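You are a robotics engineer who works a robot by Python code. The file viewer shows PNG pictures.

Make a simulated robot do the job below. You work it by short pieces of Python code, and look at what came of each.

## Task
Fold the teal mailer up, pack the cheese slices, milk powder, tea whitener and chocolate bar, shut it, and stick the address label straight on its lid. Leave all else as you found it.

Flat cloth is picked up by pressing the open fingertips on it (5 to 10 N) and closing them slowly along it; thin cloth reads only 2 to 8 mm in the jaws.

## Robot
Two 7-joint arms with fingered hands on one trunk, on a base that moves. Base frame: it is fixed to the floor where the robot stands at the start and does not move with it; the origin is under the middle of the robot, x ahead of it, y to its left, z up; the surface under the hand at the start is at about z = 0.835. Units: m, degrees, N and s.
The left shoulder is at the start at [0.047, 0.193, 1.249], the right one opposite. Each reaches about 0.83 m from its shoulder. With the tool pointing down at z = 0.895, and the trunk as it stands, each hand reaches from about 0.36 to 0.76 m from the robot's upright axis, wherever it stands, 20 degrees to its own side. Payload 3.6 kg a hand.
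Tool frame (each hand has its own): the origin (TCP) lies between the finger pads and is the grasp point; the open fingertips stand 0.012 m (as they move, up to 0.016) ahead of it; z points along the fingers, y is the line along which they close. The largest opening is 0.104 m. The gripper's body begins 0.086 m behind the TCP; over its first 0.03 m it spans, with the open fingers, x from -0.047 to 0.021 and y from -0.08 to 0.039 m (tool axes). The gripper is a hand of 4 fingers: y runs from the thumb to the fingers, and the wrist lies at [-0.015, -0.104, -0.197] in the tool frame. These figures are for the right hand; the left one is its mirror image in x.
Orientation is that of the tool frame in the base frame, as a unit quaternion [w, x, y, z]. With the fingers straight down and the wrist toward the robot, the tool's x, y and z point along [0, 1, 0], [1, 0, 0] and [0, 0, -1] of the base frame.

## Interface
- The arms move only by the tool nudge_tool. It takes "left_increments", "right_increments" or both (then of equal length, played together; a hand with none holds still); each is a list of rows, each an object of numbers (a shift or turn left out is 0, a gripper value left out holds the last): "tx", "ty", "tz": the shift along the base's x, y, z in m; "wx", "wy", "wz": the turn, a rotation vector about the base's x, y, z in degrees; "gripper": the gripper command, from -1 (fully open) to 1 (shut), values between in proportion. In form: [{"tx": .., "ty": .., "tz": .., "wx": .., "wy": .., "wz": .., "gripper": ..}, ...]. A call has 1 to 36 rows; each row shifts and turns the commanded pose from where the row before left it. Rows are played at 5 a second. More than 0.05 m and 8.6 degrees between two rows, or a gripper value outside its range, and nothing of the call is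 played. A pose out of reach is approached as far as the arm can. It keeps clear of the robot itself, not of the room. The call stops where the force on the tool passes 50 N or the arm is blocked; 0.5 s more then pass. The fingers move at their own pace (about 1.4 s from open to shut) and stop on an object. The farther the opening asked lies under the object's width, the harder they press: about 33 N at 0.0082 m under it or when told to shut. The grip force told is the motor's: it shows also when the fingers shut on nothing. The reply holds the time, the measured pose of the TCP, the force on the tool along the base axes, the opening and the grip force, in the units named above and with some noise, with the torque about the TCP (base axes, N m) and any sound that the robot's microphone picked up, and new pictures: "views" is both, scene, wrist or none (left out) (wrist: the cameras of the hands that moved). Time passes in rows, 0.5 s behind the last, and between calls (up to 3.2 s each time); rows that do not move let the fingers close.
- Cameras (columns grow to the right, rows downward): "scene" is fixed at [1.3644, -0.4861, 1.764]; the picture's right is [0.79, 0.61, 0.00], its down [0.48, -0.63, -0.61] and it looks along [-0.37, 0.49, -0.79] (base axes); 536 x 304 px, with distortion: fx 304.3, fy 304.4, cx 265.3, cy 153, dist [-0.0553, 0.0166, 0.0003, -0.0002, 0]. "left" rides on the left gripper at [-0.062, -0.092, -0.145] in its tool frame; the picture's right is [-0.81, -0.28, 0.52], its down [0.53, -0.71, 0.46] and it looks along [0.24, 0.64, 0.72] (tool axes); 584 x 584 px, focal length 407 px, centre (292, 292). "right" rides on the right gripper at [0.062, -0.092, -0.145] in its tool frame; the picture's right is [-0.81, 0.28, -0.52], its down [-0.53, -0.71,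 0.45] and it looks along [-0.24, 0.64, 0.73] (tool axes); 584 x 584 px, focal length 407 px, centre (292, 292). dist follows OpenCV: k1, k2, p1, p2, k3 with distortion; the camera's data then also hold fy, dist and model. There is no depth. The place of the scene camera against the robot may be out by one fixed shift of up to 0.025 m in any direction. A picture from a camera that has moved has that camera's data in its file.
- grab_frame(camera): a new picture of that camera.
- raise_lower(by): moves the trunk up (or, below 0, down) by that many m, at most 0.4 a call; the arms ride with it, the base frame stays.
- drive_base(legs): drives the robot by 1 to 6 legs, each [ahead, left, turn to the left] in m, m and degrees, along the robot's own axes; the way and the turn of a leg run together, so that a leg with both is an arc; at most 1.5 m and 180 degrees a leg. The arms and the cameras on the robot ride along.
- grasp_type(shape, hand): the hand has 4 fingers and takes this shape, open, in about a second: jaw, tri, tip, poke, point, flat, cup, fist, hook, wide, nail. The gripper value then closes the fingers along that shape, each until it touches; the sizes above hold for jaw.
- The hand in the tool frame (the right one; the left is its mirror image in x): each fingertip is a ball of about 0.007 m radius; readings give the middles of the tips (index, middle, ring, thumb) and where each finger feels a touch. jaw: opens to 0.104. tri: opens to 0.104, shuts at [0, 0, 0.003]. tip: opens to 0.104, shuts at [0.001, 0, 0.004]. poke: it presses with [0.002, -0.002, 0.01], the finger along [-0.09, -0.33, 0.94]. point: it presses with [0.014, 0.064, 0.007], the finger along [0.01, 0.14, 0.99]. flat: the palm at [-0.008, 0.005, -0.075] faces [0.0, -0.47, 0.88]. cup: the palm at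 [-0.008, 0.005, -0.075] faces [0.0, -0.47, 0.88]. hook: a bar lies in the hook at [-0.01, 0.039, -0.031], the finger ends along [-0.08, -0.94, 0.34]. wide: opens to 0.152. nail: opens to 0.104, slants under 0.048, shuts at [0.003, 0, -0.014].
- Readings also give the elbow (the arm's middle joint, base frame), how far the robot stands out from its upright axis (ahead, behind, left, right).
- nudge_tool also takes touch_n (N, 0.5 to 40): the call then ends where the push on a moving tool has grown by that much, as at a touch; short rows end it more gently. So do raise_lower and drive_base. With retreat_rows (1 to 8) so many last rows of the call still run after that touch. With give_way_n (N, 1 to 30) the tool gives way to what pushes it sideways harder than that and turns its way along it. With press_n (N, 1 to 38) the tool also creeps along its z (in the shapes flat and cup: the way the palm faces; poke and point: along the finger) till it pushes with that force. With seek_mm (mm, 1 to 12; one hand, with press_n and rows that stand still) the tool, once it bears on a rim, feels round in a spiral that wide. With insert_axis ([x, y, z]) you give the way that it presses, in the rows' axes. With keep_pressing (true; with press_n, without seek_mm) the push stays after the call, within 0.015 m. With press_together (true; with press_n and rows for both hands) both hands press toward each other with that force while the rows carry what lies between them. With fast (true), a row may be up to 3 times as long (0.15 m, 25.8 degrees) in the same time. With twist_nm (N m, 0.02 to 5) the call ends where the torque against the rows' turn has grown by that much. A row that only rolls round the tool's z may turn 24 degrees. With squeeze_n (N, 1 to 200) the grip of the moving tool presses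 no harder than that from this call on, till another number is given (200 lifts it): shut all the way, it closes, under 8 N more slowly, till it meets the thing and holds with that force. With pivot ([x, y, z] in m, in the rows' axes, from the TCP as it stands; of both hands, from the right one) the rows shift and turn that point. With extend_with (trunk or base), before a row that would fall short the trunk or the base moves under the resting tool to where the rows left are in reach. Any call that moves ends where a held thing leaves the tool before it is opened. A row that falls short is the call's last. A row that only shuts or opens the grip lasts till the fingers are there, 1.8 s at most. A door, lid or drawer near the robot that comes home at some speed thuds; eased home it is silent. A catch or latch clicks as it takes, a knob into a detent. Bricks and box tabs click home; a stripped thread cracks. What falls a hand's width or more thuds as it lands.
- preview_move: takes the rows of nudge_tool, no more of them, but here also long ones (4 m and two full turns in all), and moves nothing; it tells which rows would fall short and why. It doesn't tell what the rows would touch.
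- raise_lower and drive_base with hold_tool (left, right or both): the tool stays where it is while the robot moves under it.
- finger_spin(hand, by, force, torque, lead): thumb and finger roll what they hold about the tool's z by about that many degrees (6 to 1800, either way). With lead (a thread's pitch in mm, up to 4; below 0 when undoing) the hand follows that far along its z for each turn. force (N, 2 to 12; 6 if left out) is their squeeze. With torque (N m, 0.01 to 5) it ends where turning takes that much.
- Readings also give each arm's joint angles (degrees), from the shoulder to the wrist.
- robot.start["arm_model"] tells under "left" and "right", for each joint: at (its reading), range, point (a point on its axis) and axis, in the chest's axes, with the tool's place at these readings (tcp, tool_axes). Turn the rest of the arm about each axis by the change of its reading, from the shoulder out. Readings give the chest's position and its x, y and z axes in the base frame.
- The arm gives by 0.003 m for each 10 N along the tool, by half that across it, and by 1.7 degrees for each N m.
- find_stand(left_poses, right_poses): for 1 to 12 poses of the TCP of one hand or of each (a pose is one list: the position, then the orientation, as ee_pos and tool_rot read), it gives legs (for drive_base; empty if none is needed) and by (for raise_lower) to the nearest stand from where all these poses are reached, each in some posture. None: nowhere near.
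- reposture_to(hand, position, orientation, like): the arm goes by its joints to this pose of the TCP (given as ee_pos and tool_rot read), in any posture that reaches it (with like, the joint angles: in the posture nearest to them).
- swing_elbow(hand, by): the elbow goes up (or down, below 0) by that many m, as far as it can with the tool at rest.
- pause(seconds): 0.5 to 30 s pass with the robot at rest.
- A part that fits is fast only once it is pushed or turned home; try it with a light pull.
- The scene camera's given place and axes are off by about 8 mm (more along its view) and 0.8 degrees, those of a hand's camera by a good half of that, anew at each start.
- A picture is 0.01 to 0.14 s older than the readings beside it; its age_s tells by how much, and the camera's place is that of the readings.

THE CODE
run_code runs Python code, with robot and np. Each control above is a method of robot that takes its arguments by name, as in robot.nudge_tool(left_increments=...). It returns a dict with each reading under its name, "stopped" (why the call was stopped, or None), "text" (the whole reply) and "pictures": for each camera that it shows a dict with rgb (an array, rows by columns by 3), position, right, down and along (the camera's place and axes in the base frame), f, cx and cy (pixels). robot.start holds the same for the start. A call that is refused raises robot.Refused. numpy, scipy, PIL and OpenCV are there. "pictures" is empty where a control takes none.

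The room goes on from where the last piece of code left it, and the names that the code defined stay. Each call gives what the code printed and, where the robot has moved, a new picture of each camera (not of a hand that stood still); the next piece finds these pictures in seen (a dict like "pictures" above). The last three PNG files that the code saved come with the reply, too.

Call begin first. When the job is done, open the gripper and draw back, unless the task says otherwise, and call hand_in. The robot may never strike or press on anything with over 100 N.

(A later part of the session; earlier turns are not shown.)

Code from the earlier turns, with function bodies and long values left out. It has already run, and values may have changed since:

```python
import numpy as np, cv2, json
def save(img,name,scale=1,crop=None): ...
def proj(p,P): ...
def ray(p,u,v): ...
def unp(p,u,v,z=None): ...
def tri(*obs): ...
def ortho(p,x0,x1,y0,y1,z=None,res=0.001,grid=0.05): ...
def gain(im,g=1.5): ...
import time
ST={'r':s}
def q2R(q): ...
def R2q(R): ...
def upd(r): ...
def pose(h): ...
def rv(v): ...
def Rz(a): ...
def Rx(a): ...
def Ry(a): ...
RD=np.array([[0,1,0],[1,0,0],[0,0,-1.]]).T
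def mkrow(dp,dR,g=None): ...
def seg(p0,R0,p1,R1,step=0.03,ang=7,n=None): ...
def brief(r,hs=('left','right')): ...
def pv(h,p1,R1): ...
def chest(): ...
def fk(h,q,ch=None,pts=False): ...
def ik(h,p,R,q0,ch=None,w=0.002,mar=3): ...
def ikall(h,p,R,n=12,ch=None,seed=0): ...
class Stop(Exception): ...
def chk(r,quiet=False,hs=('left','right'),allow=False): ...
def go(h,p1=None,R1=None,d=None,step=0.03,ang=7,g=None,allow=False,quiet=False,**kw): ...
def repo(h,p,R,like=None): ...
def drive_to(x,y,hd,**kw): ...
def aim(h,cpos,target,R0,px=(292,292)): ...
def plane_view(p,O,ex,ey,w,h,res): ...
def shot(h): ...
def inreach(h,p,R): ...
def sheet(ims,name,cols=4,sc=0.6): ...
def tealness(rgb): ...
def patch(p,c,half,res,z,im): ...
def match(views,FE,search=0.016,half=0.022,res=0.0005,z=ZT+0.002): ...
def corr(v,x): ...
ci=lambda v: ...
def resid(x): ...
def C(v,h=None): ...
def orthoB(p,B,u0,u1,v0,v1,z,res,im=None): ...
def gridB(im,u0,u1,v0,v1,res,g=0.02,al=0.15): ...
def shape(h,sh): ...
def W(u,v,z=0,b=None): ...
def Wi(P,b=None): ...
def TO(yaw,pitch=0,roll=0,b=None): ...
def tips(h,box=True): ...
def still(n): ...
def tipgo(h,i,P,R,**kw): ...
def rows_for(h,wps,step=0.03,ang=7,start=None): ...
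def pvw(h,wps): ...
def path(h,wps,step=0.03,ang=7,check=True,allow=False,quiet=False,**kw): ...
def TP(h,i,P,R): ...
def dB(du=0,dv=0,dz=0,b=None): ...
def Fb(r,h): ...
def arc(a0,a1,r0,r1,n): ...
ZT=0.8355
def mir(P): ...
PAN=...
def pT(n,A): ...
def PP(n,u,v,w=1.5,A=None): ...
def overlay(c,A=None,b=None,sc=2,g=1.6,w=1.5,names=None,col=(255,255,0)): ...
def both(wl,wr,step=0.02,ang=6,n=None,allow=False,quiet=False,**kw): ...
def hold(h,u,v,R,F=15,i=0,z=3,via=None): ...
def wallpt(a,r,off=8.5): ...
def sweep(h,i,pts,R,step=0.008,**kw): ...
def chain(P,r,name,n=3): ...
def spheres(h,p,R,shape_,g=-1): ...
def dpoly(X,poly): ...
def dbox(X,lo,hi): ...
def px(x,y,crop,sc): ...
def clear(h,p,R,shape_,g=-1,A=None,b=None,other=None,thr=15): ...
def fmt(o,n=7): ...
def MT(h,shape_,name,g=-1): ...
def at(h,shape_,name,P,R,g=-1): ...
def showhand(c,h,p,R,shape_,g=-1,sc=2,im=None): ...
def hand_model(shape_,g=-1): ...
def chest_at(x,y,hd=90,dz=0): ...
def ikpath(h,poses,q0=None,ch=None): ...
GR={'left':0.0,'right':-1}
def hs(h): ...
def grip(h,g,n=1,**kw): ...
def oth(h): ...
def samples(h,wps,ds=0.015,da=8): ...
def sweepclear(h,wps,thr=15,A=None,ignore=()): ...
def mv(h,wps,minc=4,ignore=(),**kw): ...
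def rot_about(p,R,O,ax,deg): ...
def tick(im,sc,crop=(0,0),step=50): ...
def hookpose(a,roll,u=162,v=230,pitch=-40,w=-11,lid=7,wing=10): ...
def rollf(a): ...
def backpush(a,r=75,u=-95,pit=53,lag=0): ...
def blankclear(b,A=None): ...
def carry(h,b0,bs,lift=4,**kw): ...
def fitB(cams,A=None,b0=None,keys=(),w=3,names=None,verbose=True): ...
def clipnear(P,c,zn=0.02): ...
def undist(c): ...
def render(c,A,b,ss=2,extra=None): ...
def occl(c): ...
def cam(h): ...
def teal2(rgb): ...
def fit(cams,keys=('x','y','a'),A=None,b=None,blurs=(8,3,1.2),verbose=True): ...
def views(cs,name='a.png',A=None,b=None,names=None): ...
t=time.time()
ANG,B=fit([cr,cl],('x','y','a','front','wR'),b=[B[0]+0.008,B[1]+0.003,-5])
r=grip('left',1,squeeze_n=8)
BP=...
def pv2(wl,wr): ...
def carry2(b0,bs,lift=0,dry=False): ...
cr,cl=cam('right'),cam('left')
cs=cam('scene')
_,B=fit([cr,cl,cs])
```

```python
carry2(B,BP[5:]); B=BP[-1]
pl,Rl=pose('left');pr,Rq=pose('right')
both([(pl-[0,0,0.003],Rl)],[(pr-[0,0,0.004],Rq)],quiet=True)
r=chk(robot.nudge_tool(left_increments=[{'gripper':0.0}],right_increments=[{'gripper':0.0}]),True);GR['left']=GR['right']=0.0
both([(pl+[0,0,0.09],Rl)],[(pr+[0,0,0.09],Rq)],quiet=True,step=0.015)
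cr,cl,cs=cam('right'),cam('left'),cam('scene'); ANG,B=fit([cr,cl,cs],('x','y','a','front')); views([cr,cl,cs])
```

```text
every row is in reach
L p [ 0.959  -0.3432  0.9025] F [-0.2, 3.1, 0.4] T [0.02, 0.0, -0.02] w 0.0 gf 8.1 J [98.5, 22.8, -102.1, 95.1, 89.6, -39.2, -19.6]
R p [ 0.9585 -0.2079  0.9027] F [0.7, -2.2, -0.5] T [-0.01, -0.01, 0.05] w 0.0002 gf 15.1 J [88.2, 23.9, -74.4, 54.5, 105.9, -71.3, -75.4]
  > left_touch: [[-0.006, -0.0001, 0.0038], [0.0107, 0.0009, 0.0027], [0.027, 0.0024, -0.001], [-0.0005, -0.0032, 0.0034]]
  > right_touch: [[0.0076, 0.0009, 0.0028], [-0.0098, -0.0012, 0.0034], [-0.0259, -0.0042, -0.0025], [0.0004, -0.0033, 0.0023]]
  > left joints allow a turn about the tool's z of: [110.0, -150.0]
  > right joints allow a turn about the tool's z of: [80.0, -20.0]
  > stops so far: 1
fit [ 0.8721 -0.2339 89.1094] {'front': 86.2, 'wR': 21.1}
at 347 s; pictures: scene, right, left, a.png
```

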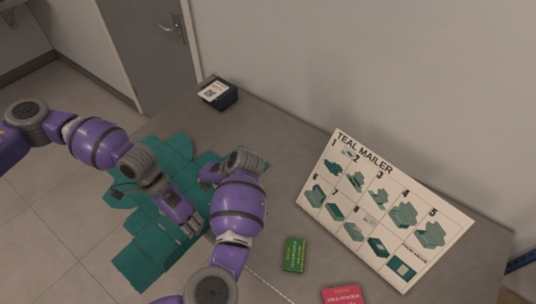

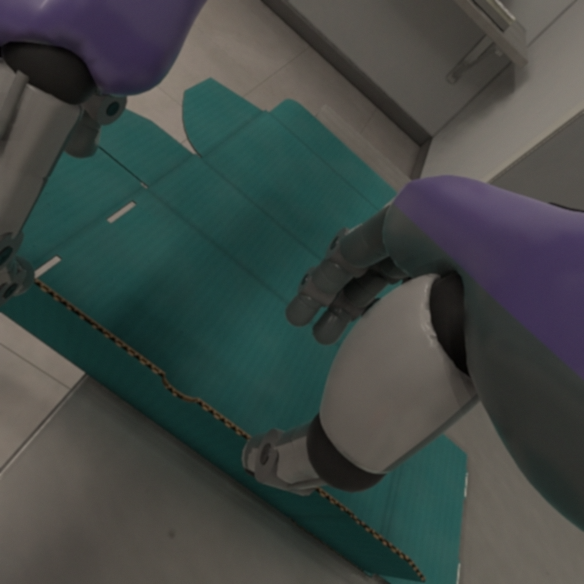

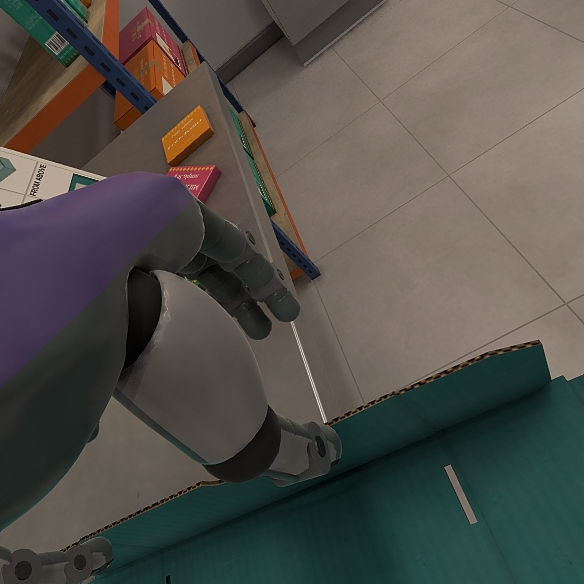

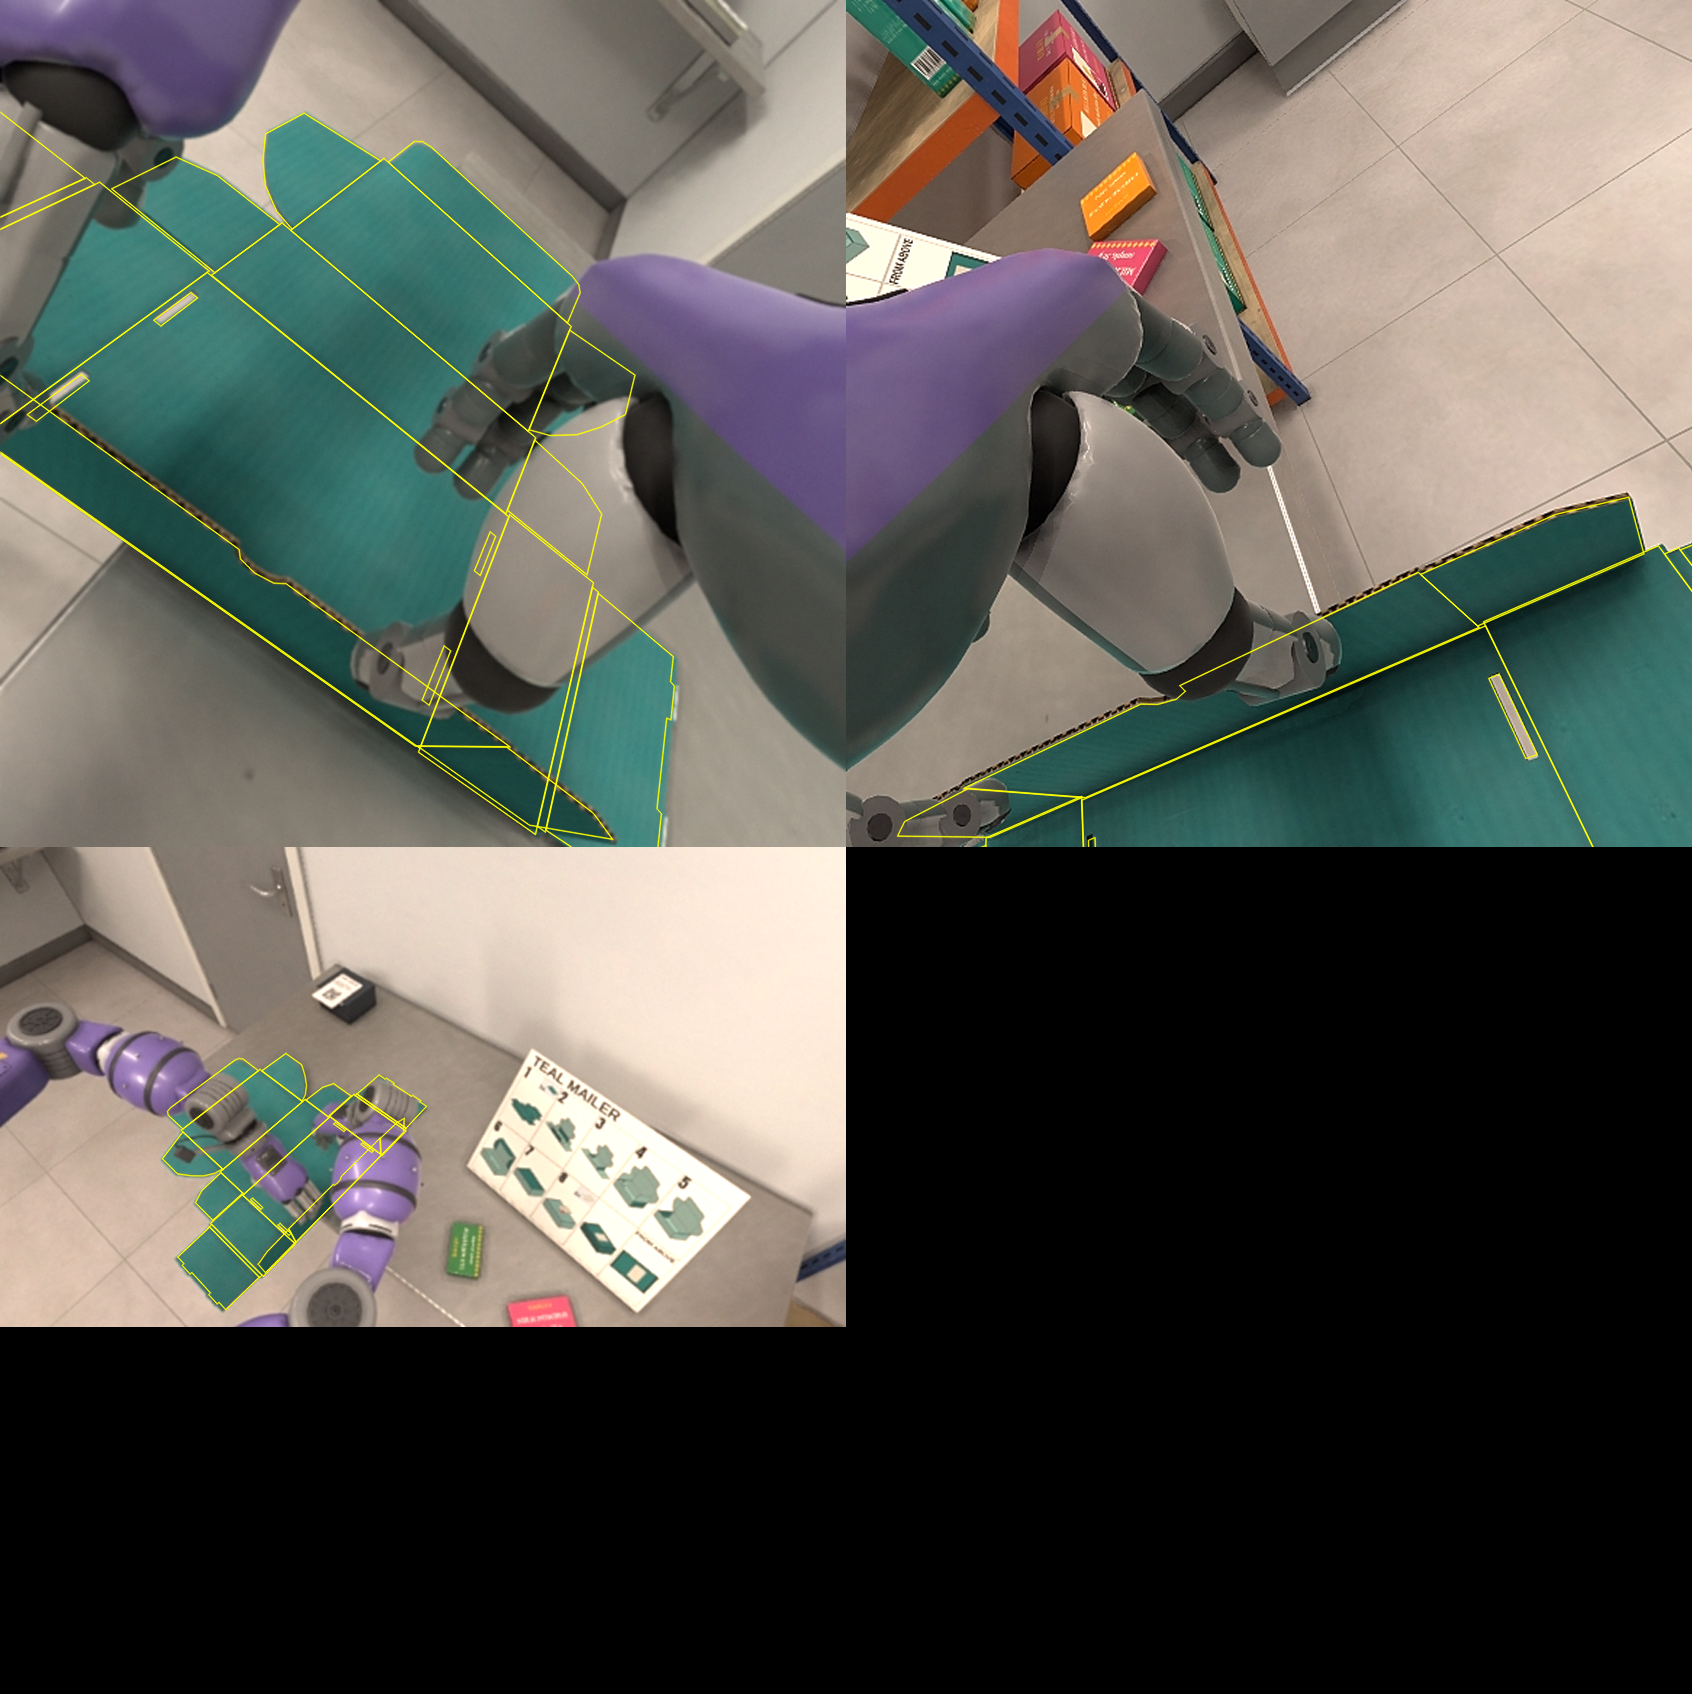

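```python
def backpush(a,r=72,u=-95):
    A={'front':86,'back':a,'wR':21}
    pit=np.interp(a,[0,40,124],[53,58,72]); lag=np.interp(a,[0,30,124],[0,0,25])
    R=Rz(B[2])@Rx(a)@Ry(-(pit-53))@Rx(-lag)@Ry(-53)@RD
    return at('left','flat','middle',W(*PP('back',u,81.5+r,-7,A)),R),A
for a in (0,45,90,124):
    pp,A=backpush(a); print(a,fmt([x for x in clear('left',*pp,'flat',A=A,thr=30) if x[1] not in('back','lid')],8))
best=[]
for uh in (-30,-15):
  for vh in (-22,-28,-34):
    for yw in (0,3,6):
      for pit in (10,14):
        Rp=at('right','flat','middle',W(uh,vh,9),TO(yw,pit,0))
        o_=[x for x in clear('right',*Rp,'flat',A={'front':86,'back':125},thr=40,other=(*backpush(124)[0],'flat')) if x[1] not in('base','table','sL') ]
        best.append((o_[0][0],uh,vh,yw,pit,fmt(o_,4)))
best.sort(reverse=True)
for b_ in best[:6]: print(b_)
```

```text
0 5:wL/ring 6:ebL/middle 8:ebL/index 9:wL/middle 10:wL/ring_tip 13:ebL/ring 15:ebL/palm 15:ebL/index_tip
45 8:ebL/middle 9:ebL/index 9:wL/ring 11:wL/middle 12:wL/ring_tip 15:ebL/index_tip 16:ebL/ring 19:wL/middle_tip
90 7:ebL/index 11:ebL/middle 13:wL/middle 14:ebL/index_tip 16:wL/ring 17:wL/ring_tip 19:wL/middle_tip 21:ebL/thumb_tip
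124 6:ebL/index 12:ebL/index_tip 14:ebL/middle 14:wL/middle 17:ebL/thumb_tip 19:wL/middle_tip 20:wL/ring 21:wL/ring_tip
(18, -15, -22, 3, 14, '18:efL/palm 18:wL/wrist 19:front/palm 20:efL/wrist')
(18, -30, -22, 3, 14, '18:efL/palm 20:front/palm 22:efL/wrist 23:wL/palm')
(18, -30, -22, 0, 14, '18:wL/palm 19:wL/wrist 22:ebL/thumb 22:back/thumb')
(18, -30, -28, 0, 14, '18:front/palm 19:efL/palm 22:wL/wrist 23:wL/palm')
(16, -15, -28, 0, 14, '16:wL/wrist 18:front/palm 19:efL/palm 19:wL/palm')
(13, -15, -22, 0, 14, '13:wL/wrist 15:wL/palm 22:ebL/thumb 22:back/thumb')
at 347 s; pictures: none, as the robot has not moved
```

```python
mv('left',[(W(-110,60,190),TO(-60)),(W(-130,200,200),TO(-10,5))],minc=15)
drive_to(0.89,-0.83,90)
Rp=at('right','flat','middle',W(-25,-22,9),TO(2,14,0))
mv('right',[(W(-40,-60,190),TO(45,5)),(Rp[0]+[0,0,0.14],Rp[1])],minc=15)
shape('right','flat');grip('right',-1);shape('left','flat');grip('left',-1)
mv('right',[(Rp[0]+[0,0,0.02],Rp[1])],minc=8)
r=go('right',d=[0,0,-0.028],step=0.004,touch_n=3,allow=True,quiet=True)
r=chk(robot.nudge_tool(right_increments=still(12),press_n=22,keep_pressing=True,insert_axis=[0,0,-1]),hs=('right',)); print(tips('right'))
wl=[at('left','flat','middle',W(-232,200,90),TO(0,20)),at('left','flat','middle',W(-232,190,-25),TO(0,45)),at('left','flat','middle',W(-215,165,-25),TO(0,53)),at('left','flat','middle',W(-95,153.5,-22),TO(0,53))]
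print(fmt(sweepclear('left',wl,40)));print(pvw('left',wl));print(pvw('left',wl+[backpush(a)[0] for a in range(0,125,12)]))
```

```text
left clear: 
base [0.8819, -0.831, 90.2] [0.64, 0.26, 0.557, 0.385]
right clear: 
right clear: 19:base/middle_tip 22:efL/palm 22:front/palm 22:table/middle_tip
R p [ 0.8832 -0.3577  0.7974] F [-0.3, 0.1, 1.4] T [0.18, 0.0, -0.02] w 0.096 gf 0.0 J [67.3, 23.6, -94.5, 99.8, -6.0, -75.9, 95.0]
STOPPED: stopped in row 8 (right hand): the force on the tool changed by as much as was asked; the commanded pose now lies on the row's line, as far along as the tool got
  > right_touch: [-, [-0.0111, 0.106, -0.0158], [-0.0333, 0.0962, -0.0172], -]
  > right joints allow a turn about the tool's z of: [140.0, -360.0]
  > stops so far: 1
  > stopped in row 8 (right hand): the force on the tool changed by as much as was asked; the commanded pose now lies on the row's line, as far along as the tool got
R p [ 0.8817 -0.3539  0.7874] F [2.7, -3.2, 23.0] T [2.18, -0.03, -0.28] w 0.0 gf 0.0 J [64.9, 22.5, -95.1, 96.6, -13.0, -74.7, 98.2]
  > left_mean force: [0.1, 0.08, 0.09]
  > right_mean force: [1.66, -2.65, 16.24]
  > right_still pressing with: 22
  > right_touch: [[0.0118, 0.0964, -0.0215], [-0.0108, 0.1069, -0.018], [-0.0333, 0.0979, -0.0205], -]
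  > right joints allow a turn about the tool's z of: [140.0, -360.0]
  > stops so far: 1
[[-36.8   2.9   7. ]
 [-24.5 -19.6   7.7]
 [-33.9 -42.4   8.5]
 [-82.   29.7  15.1]]
15:back/middle_tip 16:ebL/middle_tip 17:lid/middle_tip 18:wL/middle_tip 24:table/middle_tip
left hand would fall short: row 1, 2, 3, 4, 5 (row 1: joint 4 at its end (1 is at the shoulder); short by 0.029 m and 3.0 degrees; another posture of the arm reaches the last pose; with extend_with the robot looks for a place from which the rows are in reach)
left hand would fall short: row 1, 2, 3, 4, 5 (row 1: joint 4 at its end (1 is at the shoulder); short by 0.029 m and 3.0 degrees; another posture of the arm reaches the last pose; with extend_with the robot looks for a place from which the rows are in reach)
at 365 s; pictures: scene, right, left
```

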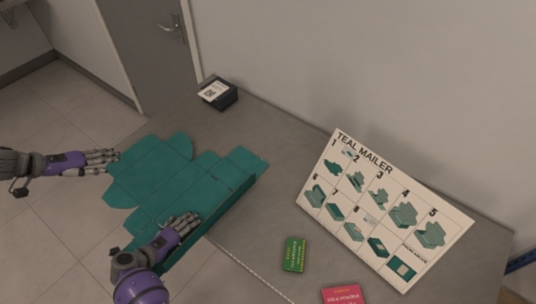

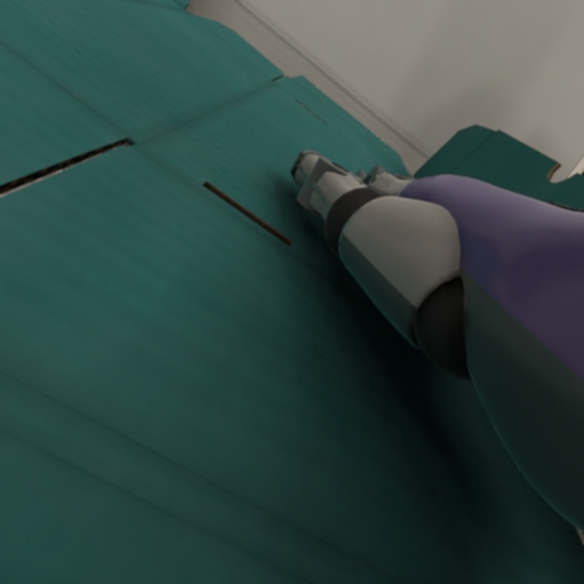

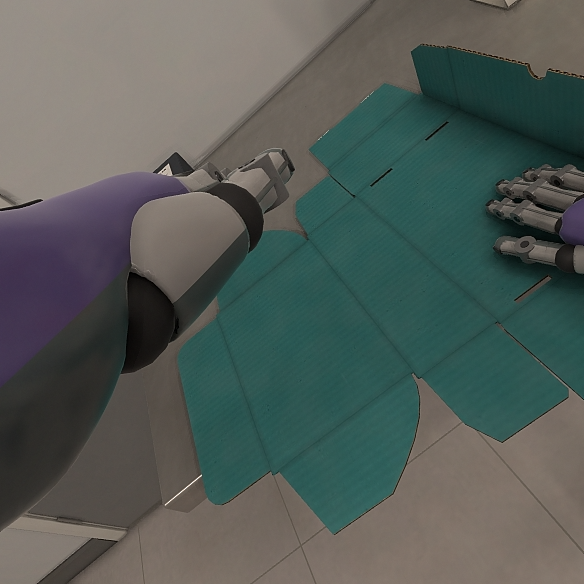

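```python
wl=[at('left','flat','middle',W(-90,230,60),TO(0,18)),at('left','flat','middle',W(-170,230,35),TO(0,22)),at('left','flat','middle',W(-225,215,25),TO(0,30)),at('left','flat','middle',W(-228,195,-25),TO(0,45)),at('left','flat','middle',W(-215,165,-25),TO(0,53)),at('left','flat','middle',W(-95,153.5,-22),TO(0,53))]
print(fmt(sweepclear('left',wl,40)));print(pvw('left',wl))
if pvw('left',wl).startswith('every'):
    mv('left',wl,minc=10,step=0.02,quiet=False)
    print(tips('left'),ST['r']['left_elbow'])
    print(pvw('left',[backpush(a)[0] for a in list(range(0,125,12))+[125]]))
```

```text
15:back/middle_tip 16:ebL/middle_tip 17:lid/middle_tip 18:wL/middle_tip 24:table/middle_tip
every row is in reach
left clear: 15:back/middle_tip 16:ebL/middle_tip 17:lid/middle_tip 18:wL/middle_tip 24:table/middle_tip
L p [ 0.7235 -0.3727  0.7173] F [-0.4, 0.0, 0.3] T [-0.01, 0.02, 0.02] w 0.0962 gf 0.1 J [50.9, 29.2, -109.2, 67.5, -65.1, -81.8, 144.8]
  > right_still pressing with: 22
  > right_touch: [[0.0127, 0.094, -0.0198], [-0.0105, 0.1054, -0.0159], [-0.0319, 0.0959, -0.0186], -]
  > left joints allow a turn about the tool's z of: [130.0, -110.0]
  > stops so far: 1
[[-102.9  134.3  -27.2]
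 [ -93.3  158.   -20.9]
 [-101.8  179.4  -25.5]
 [-145.1  106.7  -46. ]] [0.564, -0.6416, 0.9967]
every row is in reach
at 373 s; pictures: scene, right, left
```

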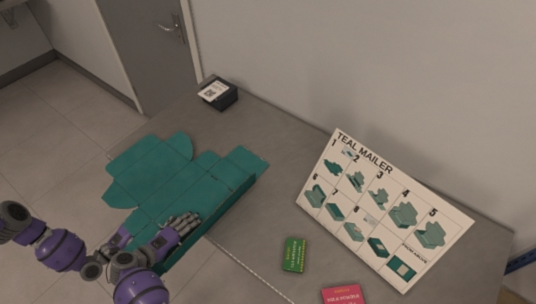

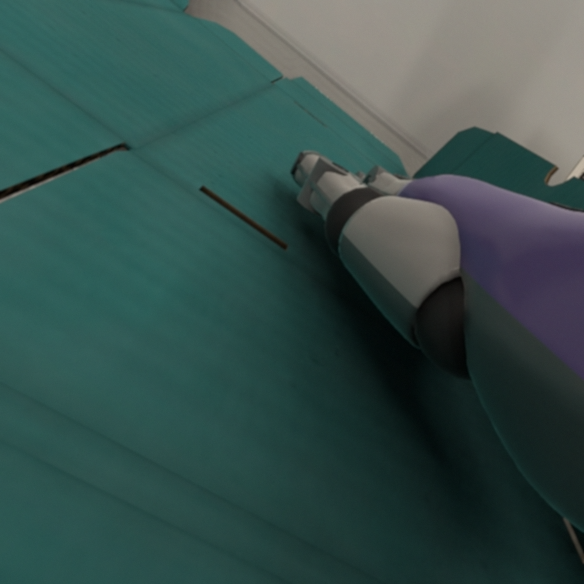

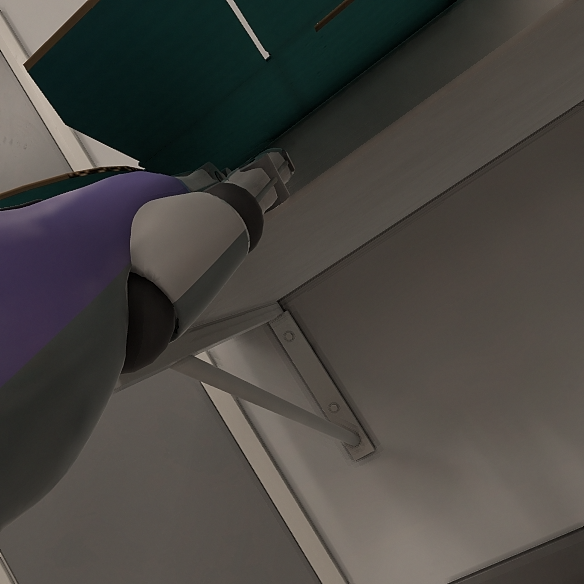

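```python
def stage(h,poses,i=1,step=0.007,**kw):
    r=path(h,poses,step=step,ang=4,quiet=True,**kw)
    r=chk(robot.pause(seconds=0.6),True); print(tips(h)[i],Fb(r,h),[k for k,t in enumerate(r.get(h+'_touch') or []) if t],'other',Fb(r,oth(h))); return r
stage('left',[at('left','flat','middle',W(-95,153.5,-12),TO(0,53))])
for a0,a1 in [(0,10),(10,25),(25,42),(42,60)]:
    r=stage('left',[backpush(a)[0] for a in np.linspace(a0,a1,4)])
    if np.linalg.norm(Fb(r,'left'))>14: break
cs,cr,cl=cam('scene'),cam('right'),cam('left')
A,_=fit([cs,cr],('back','lid'),A=backpush(a1)[1]); views([cs,cr],A=A)
```

```text
[-96.7 155.3 -11.7] [ 0.2 -0.2  0.2] [] other [ 0.3 -2.  21.6]
[-93.  152.5   2.3] [ 0.2 -0.1 -2.5] [1] other [-0.1 -2.1 22.3]
[-94.1 151.   25.9] [-0.8  1.3 -5. ] [1] other [-0.1 -2.5 22.6]
[-94.4 140.7  43.8] [ 0.7  3.4 -3.6] [1] other [-0.7 -2.3 22.6]
[-95.5 125.4  61.8] [ 0.8  3.2 -2.7] [1] other [-0.5 -1.9 22. ]
fit [ 0.8721 -0.2339 89.1094] {'front': 86.0, 'back': 63.8, 'wR': 21.0, 'lid': -5.1}
at 384 s; pictures: scene, right, left, a.png
```

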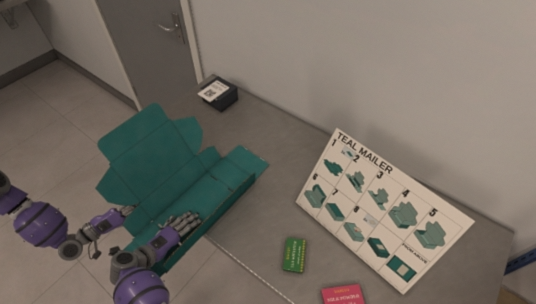

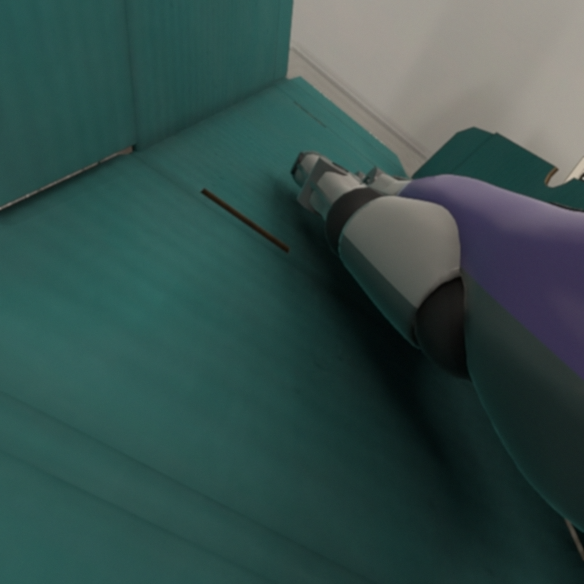

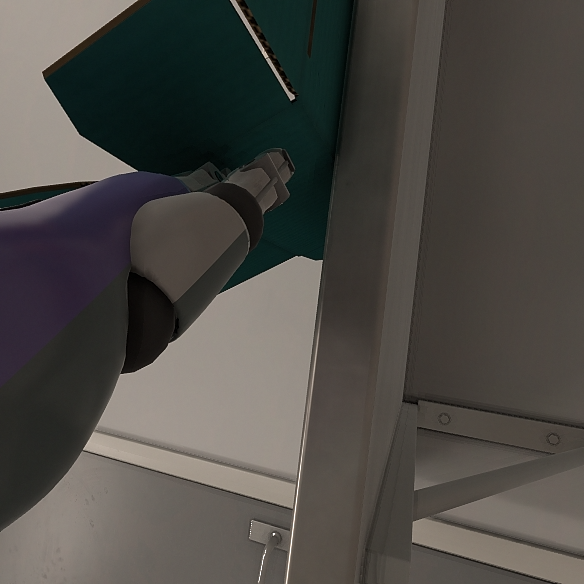

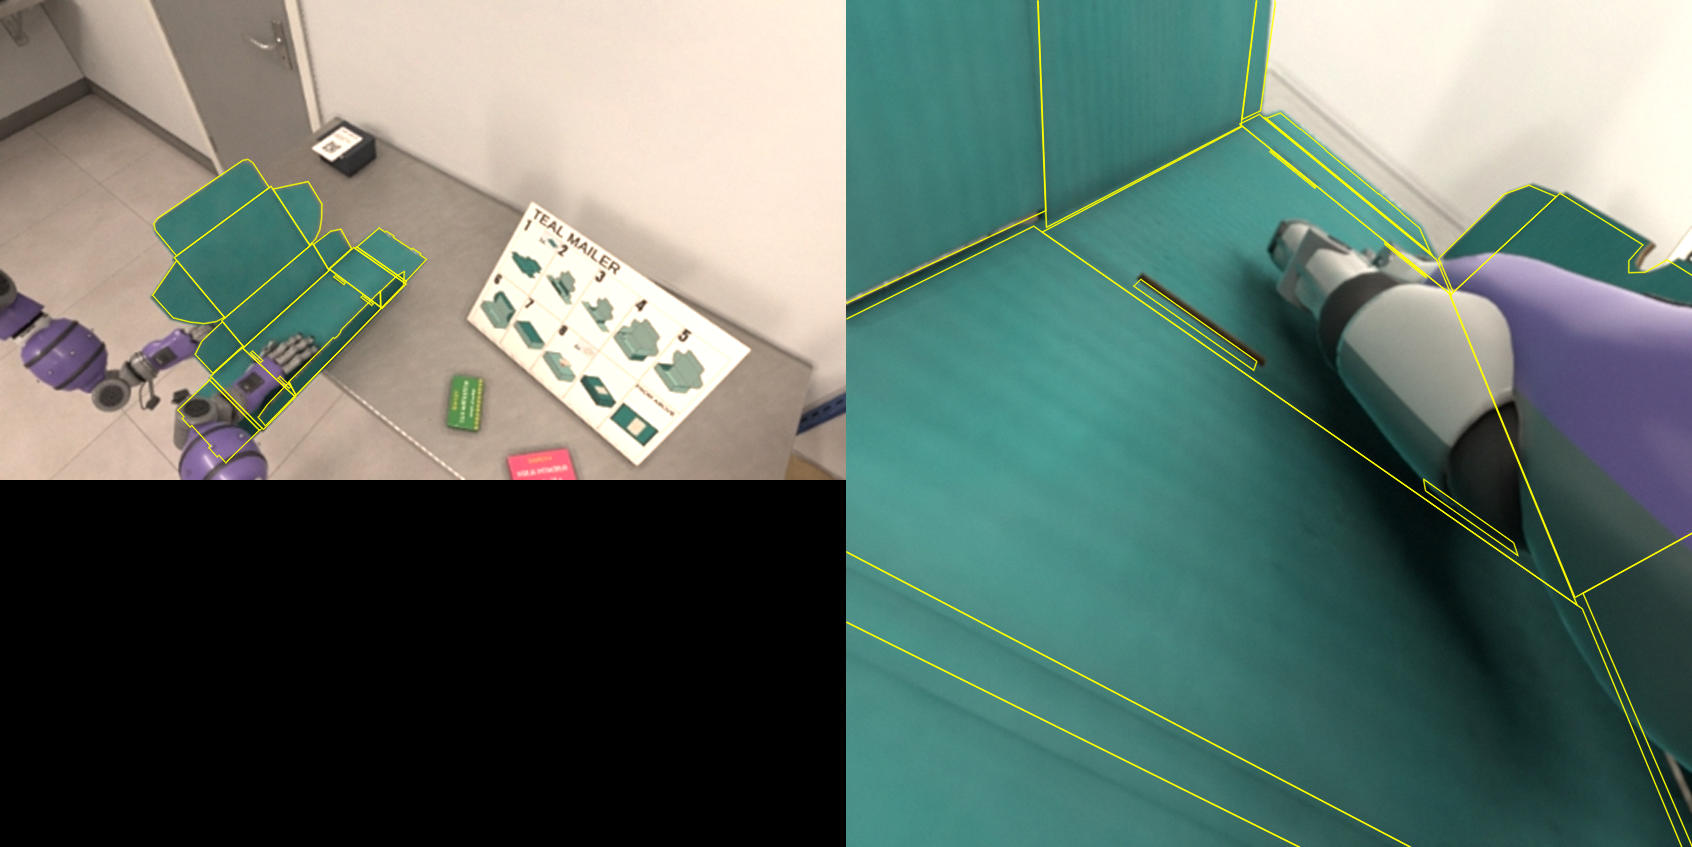

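```python
for a0,a1 in [(60,80),(80,100),(100,112),(112,122)]:
    r=stage('left',[backpush(a)[0] for a in np.linspace(a0,a1,4)[1:]])
    if np.linalg.norm(Fb(r,'left'))>9: break
cs1,cr1=cam('scene'),cam('right')
A1,_=fit([cs1,cr1],('back','lid'),A=backpush(a1)[1])
r=stage('left',[backpush(a)[0] for a in np.linspace(a1,70,7)[1:]])
cs,cr,cl=cam('scene'),cam('right'),cam('left')
ANG,B=fit([cs,cr,cl],('x','y','a','back','lid'),A=backpush(86)[1]); views([cs,cr])
```

```text
[-95.1 104.3  71.3] [-0.7  3.  -0.2] [1] other [ 0.1 -2.1 22.7]
[-95.   76.   76.9] [-0.7  2.7  0.5] [1] other [-0.1 -2.2 23.1]
[-96.4  63.9  70.2] [0.7 3.2 1.6] [0, 1] other [-0.9 -1.6 22. ]
[-95.2  48.9  66.5] [-1.   3.5  1.6] [0, 1] other [-0.4 -1.9 21.1]
fit [ 0.8721 -0.2339 89.1094] {'front': 86.0, 'back': 123.8, 'wR': 21.0, 'lid': -0.8}
[-95.5 113.1  67.3] [ 0.2 -0.1  0.2] [] other [-0.5 -2.  22.7]
fit [ 0.8719 -0.2354 89.4132] {'front': 86.0, 'back': 84.3, 'wR': 21.0, 'lid': 0.7}
at 396 s; pictures: scene, left, a.png
```

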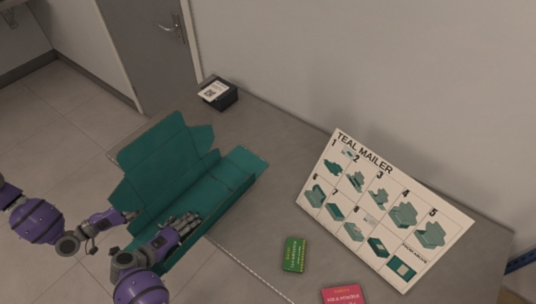

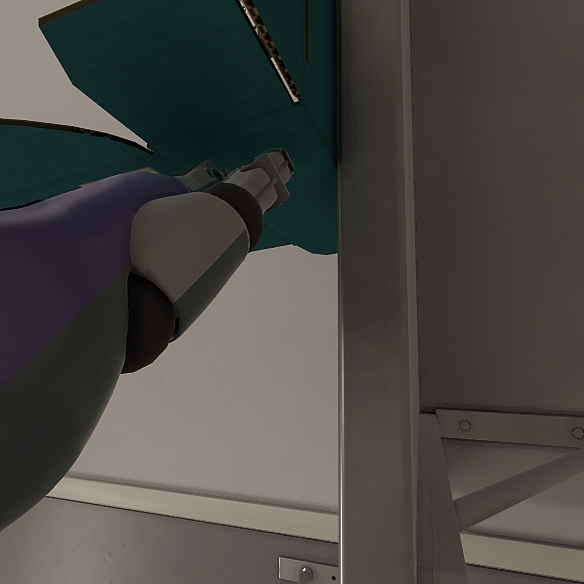

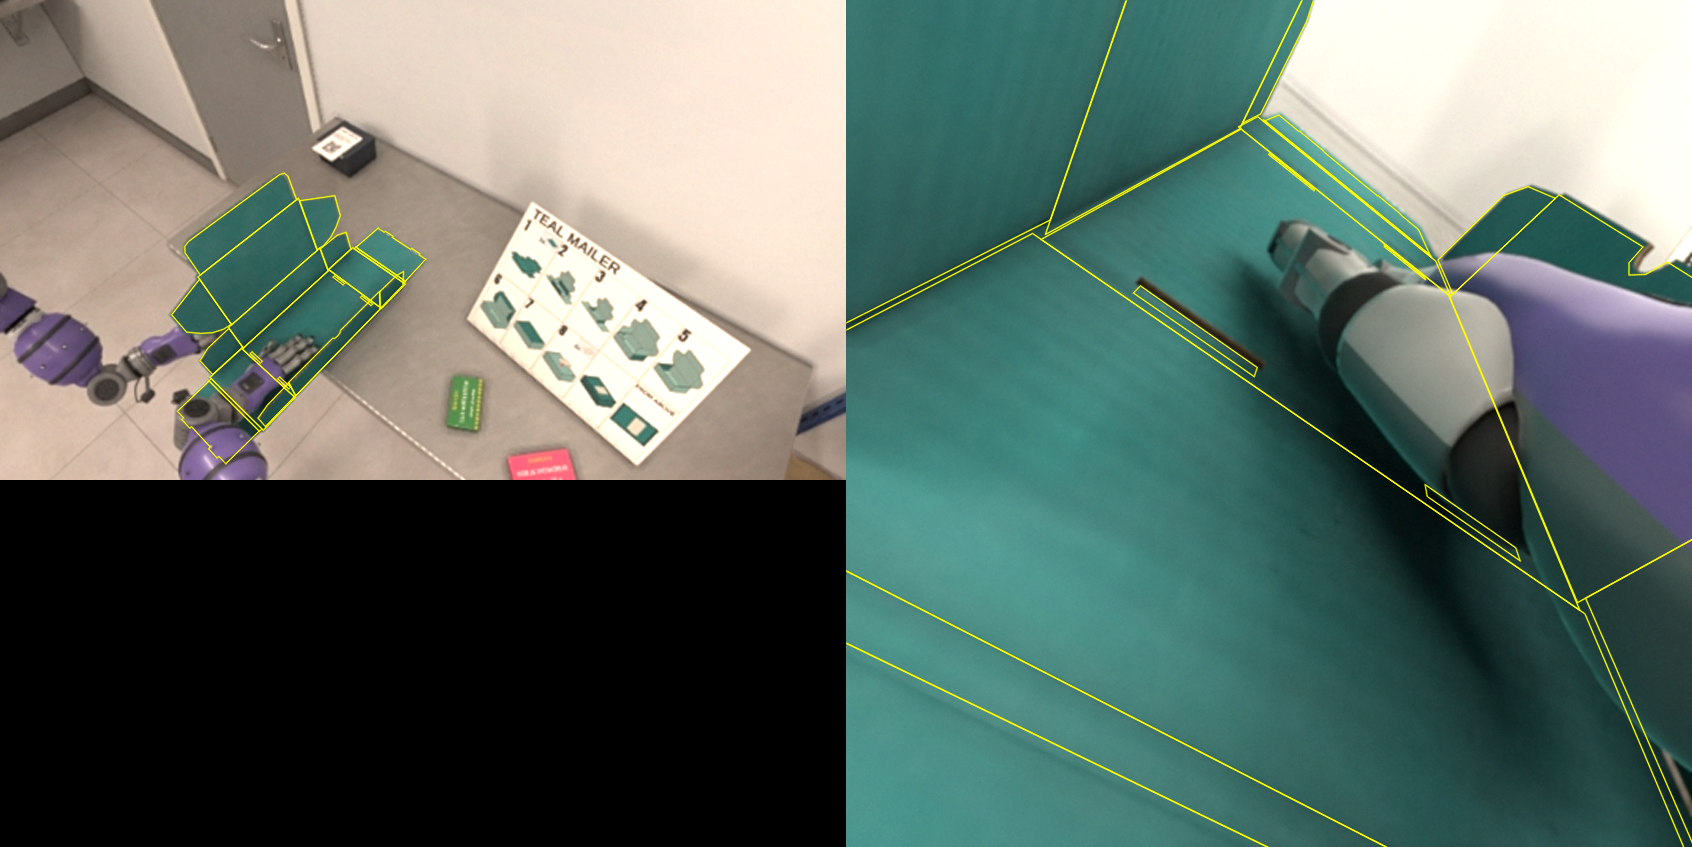

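```python
r=stage('left',[backpush(a)[0] for a in np.linspace(70,120,6)[1:]])
r=stage('left',[backpush(a)[0] for a in (123,126)])
chk(robot.pause(seconds=2),True)
cs1,cr1=cam('scene'),cam('right')
A1,_=fit([cs1,cr1],('back',),A={**ANG,'back':127},blurs=(3,1.2))
r=stage('left',[backpush(a)[0] for a in np.linspace(126,70,7)[1:]])
chk(robot.pause(seconds=3),True)
cs,cr,cl=cam('scene'),cam('right'),cam('left')
ANG,B=fit([cs,cr,cl],('back','lid'),blurs=(3,1.2))
```

```text
[-94.   56.3  69.2] [-0.1  1.9  1.1] [1] other [ 0.2 -1.7 22.1]
[-98.   44.3  63.8] [-0.3  2.3  1.3] [1] other [-0.2 -1.6 22.2]
fit [ 0.8719 -0.2354 89.4132] {'front': 86.0, 'back': 125.8, 'wR': 21.0, 'lid': 0.7}
[-94.1 113.7  68.5] [ 0.1 -0.2 -0.1] [] other [-0.4 -1.1 22. ]
fit [ 0.8719 -0.2354 89.4132] {'front': 86.0, 'back': 98.7, 'wR': 21.0, 'lid': 1.8}
at 412 s; pictures: scene, left
```

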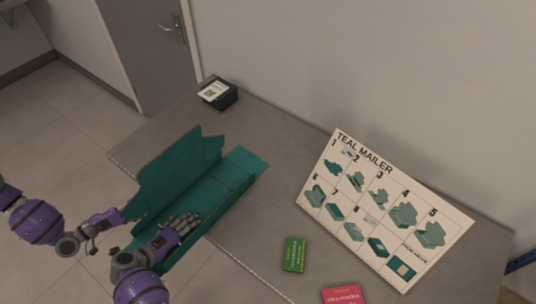

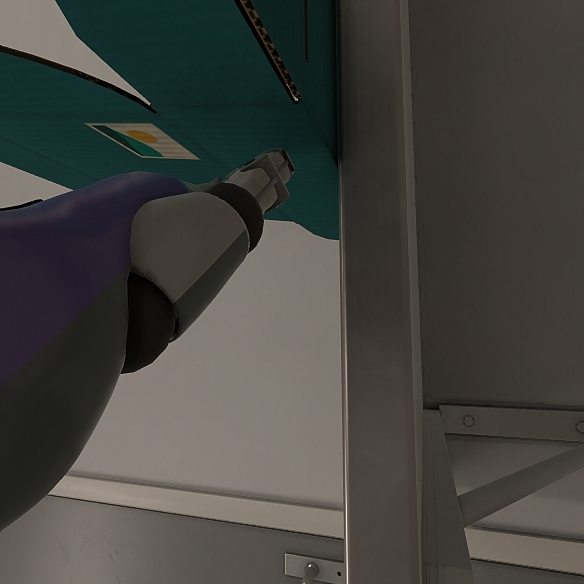

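```python
chk(robot.pause(seconds=15),True)
cs,cr,cl=cam('scene'),cam('right'),cam('left')
ANG,B=fit([cs,cr,cl],('back','lid','wR'),blurs=(3,1.2)); views([cs,cl])
```

```text
fit [ 0.8719 -0.2354 89.4132] {'front': 86.0, 'back': 98.6, 'wR': 20.9, 'lid': 1.9}
at 427 s; pictures: scene, right, a.png
```

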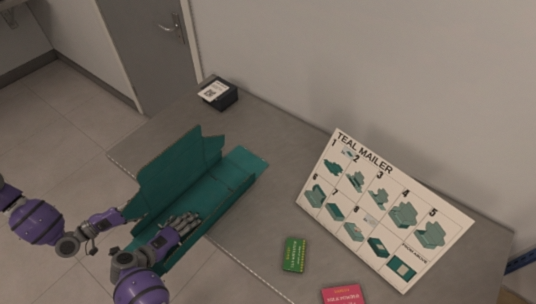

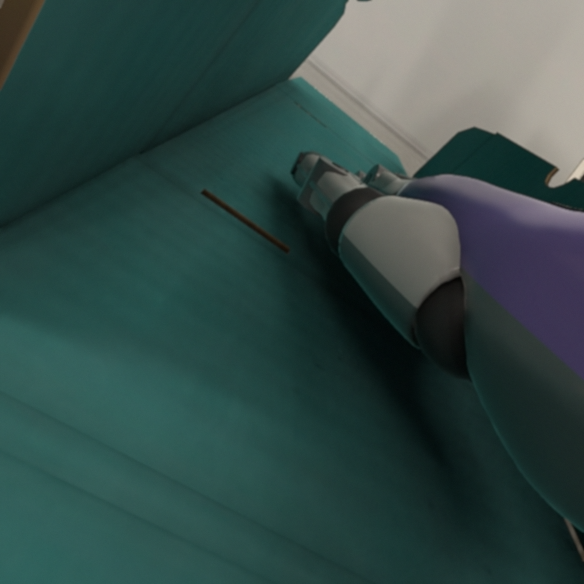

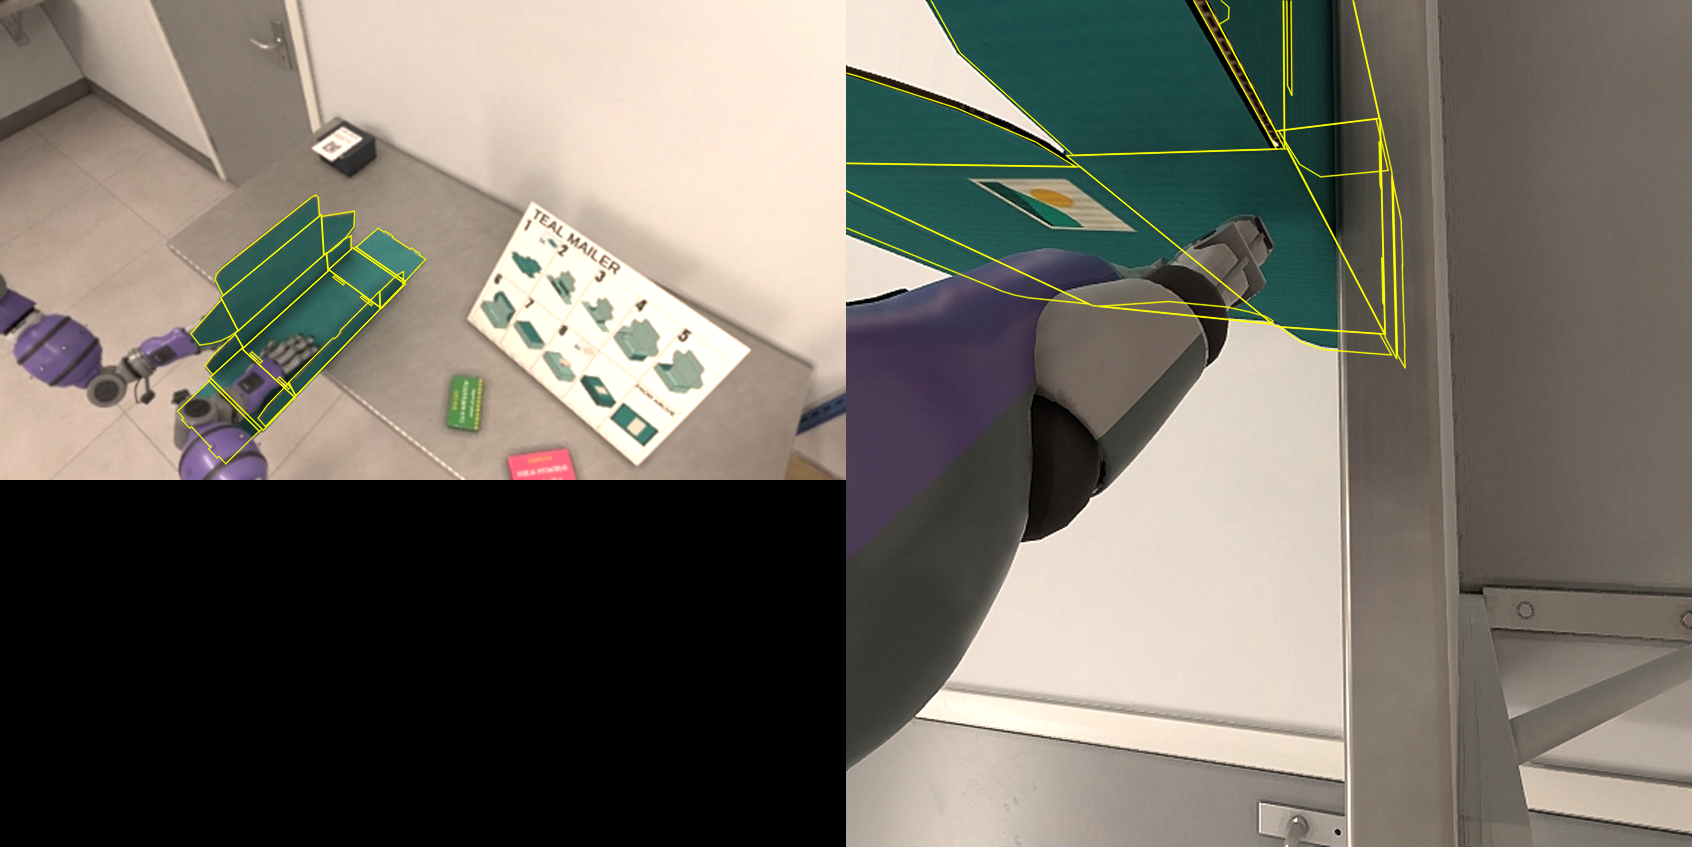

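```python
go('right',d=[0,0,0.02],step=0.008,quiet=True)
p,R=pose('right')
mv('right',[(p+[0.01,0,0.04],R),(p+[0.02,0,0.12],R),(p+[0.10,0.03,0.14],R)],minc=5)
shape('right','point');GR['right']=-1
Rh=TO(90,-12)
hp=at('right','point','index',W(50,25,7),Rh)
print(fmt([x for x in clear('right',*hp,'point',thr=40)],8))
mv('right',[at('right','point','index',W(30,-20,130),TO(50,-5)),at('right','point','index',W(50,15,110),Rh),at('right','point','index',W(50,25,30),Rh)],minc=8)
def hold(h,u,v,R,F=15,i=0,z=3):
    go(h,*TP(h,i,W(u,v,z+15),R),quiet=True)
    r=go(h,d=[0,0,-0.022],step=0.004,touch_n=2.0,allow=True,quiet=True)
    if not r.get('stopped'): raise Stop('no touch')
    r=chk(robot.nudge_tool(**{h+'_increments':still(10)},press_n=F,keep_pressing=True,insert_axis=[0,0,-1]),True)
    print('hold',tips(h)[i],Fb(r,h)); return r
hold('right',50,25,Rh,18)
cs,cr=cam('scene'),cam('right'); ANG,B=fit([cs,cr],('x','y','a','back'),blurs=(3,1.2)); views([cs,cr])
```

```text
right clear: 17:base/middle_tip 18:front/palm 20:efL/palm 20:table/middle_tip
-3:base/index_tip 0:table/index_tip 1:base/index 4:table/index 29:base/thumb 29:front/thumb 30:base/thumb_tip 32:table/thumb
right clear: 20:base/index_tip 23:table/index_tip
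Traceback (most recent call last):
  File "code66", line 9, in <module>
    mv('right',[at('right','point','index',W(30,-20,130),TO(50,-5)),at('right','point','index',W(50,15,110),Rh),at('right','point','index',W(50,25,30),Rh)],minc=8)
    ~~^^^^^^^^^^^^^^^^^^^^^^^^^^^^^^^^^^^^^^^^^^^^^^^^^^^^^^^^^^^^^^^^^^^^^^^^^^^^^^^^^^^^^^^^^^^^^^^^^^^^^^^^^^^^^^^^^^^^^^^^^^^^^^^^^^^^^^^^^^^^^^^^^^^^^^^^^^^^^
  File "code41", line 27, in mv
    return path(h,wps,**kw)
  File "code24", line 14, in path
    if not t.startswith('every row'): raise Stop('preview: '+t)
                                      ^^^^^^^^^^^^^^^^^^^^^^^^^
Stop: preview: right hand would fall short: row 12, 13, 14, 15 (row 12: the arm is stretched; short by 0.006 m and 3.0 degrees; the last pose is in reach with the trunk moved by -0.15 m; with extend_with the robot looks for a place from which the rows are in reach)
at 432 s; pictures: scene, right
```

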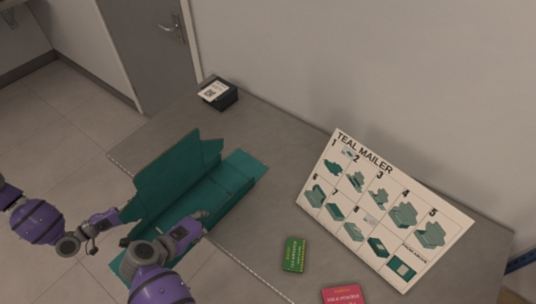

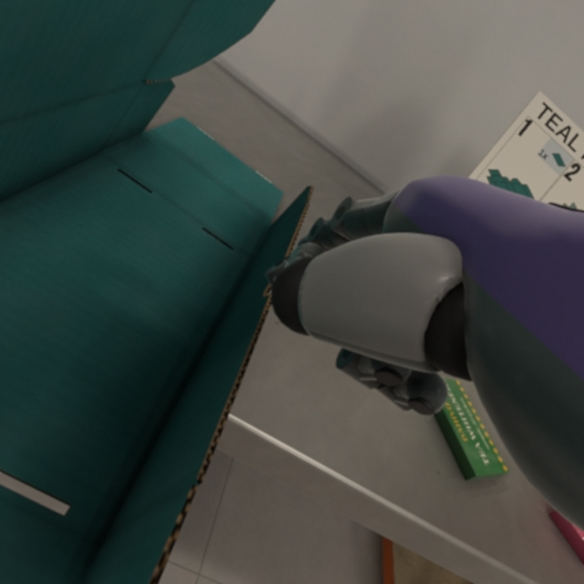

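```python
cs,cr,cl=cam('scene'),cam('right'),cam('left'); ANG,B=fit([cs,cr,cl],('x','y','a','back','front'))
print(tips('left'),ST['r']['left_elbow'])
mv('left',[at('left','flat','middle',W(-130,150,80),TO(0,50,40)),at('left','flat','middle',W(-150,200,110),TO(0,22,0))],minc=10,quiet=False)
p,R=pose('right'); print(Wi(p))
drive_to(0.89,-0.75,90)
print(tips('left'),tips('right'))
hp=[at('right','point','index',W(50,-20,140),TO(50,-5)),at('right','point','index',W(50,15,110),Rh),at('right','point','index',W(50,25,30),Rh)]
print(pvw('right',hp+[at('right','point','index',W(50,25,3),Rh)]))
views([cs,cr])
```

```text
fit [ 0.8789 -0.2461 88.6271] {'front': 83.3, 'back': 98.2, 'wR': 20.9, 'lid': 1.9}
[[ -92.8  117.9   42.8]
 [ -84.7  118.9   67.9]
 [ -92.3  134.9   84.5]
 [-133.7  122.     8.9]] [0.4758, -0.6272, 1.0796]
left clear: 
L p [ 0.6831 -0.4821  0.8867] F [0.3, 0.1, 0.1] T [0.0, 0.01, -0.01] w 0.0 gf 0.0 J [63.5, 71.2, -104.0, 141.5, -30.1, -73.1, 103.3]
  > left joints allow a turn about the tool's z of: [60.0, -50.0]
  > stops so far: 1
[ -79.69622265 -105.68869442   99.        ]
base [0.8909, -0.7496, 90.1] [0.569, 0.26, 0.542, 0.455]
[[ -81.9  172.7  105.1]
 [ -69.   194.3  109.5]
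 [ -78.6  216.6  110.4]
 [-126.7  144.1  115.6]] [[  58.6  -96.4  114.8]
 [ -22.2 -123.6  154.3]
 [ -26.5 -138.3  158.8]
 [  20.5  -93.2  134. ]]
every row is in reach
at 436 s; pictures: scene, right, left, a.png
```

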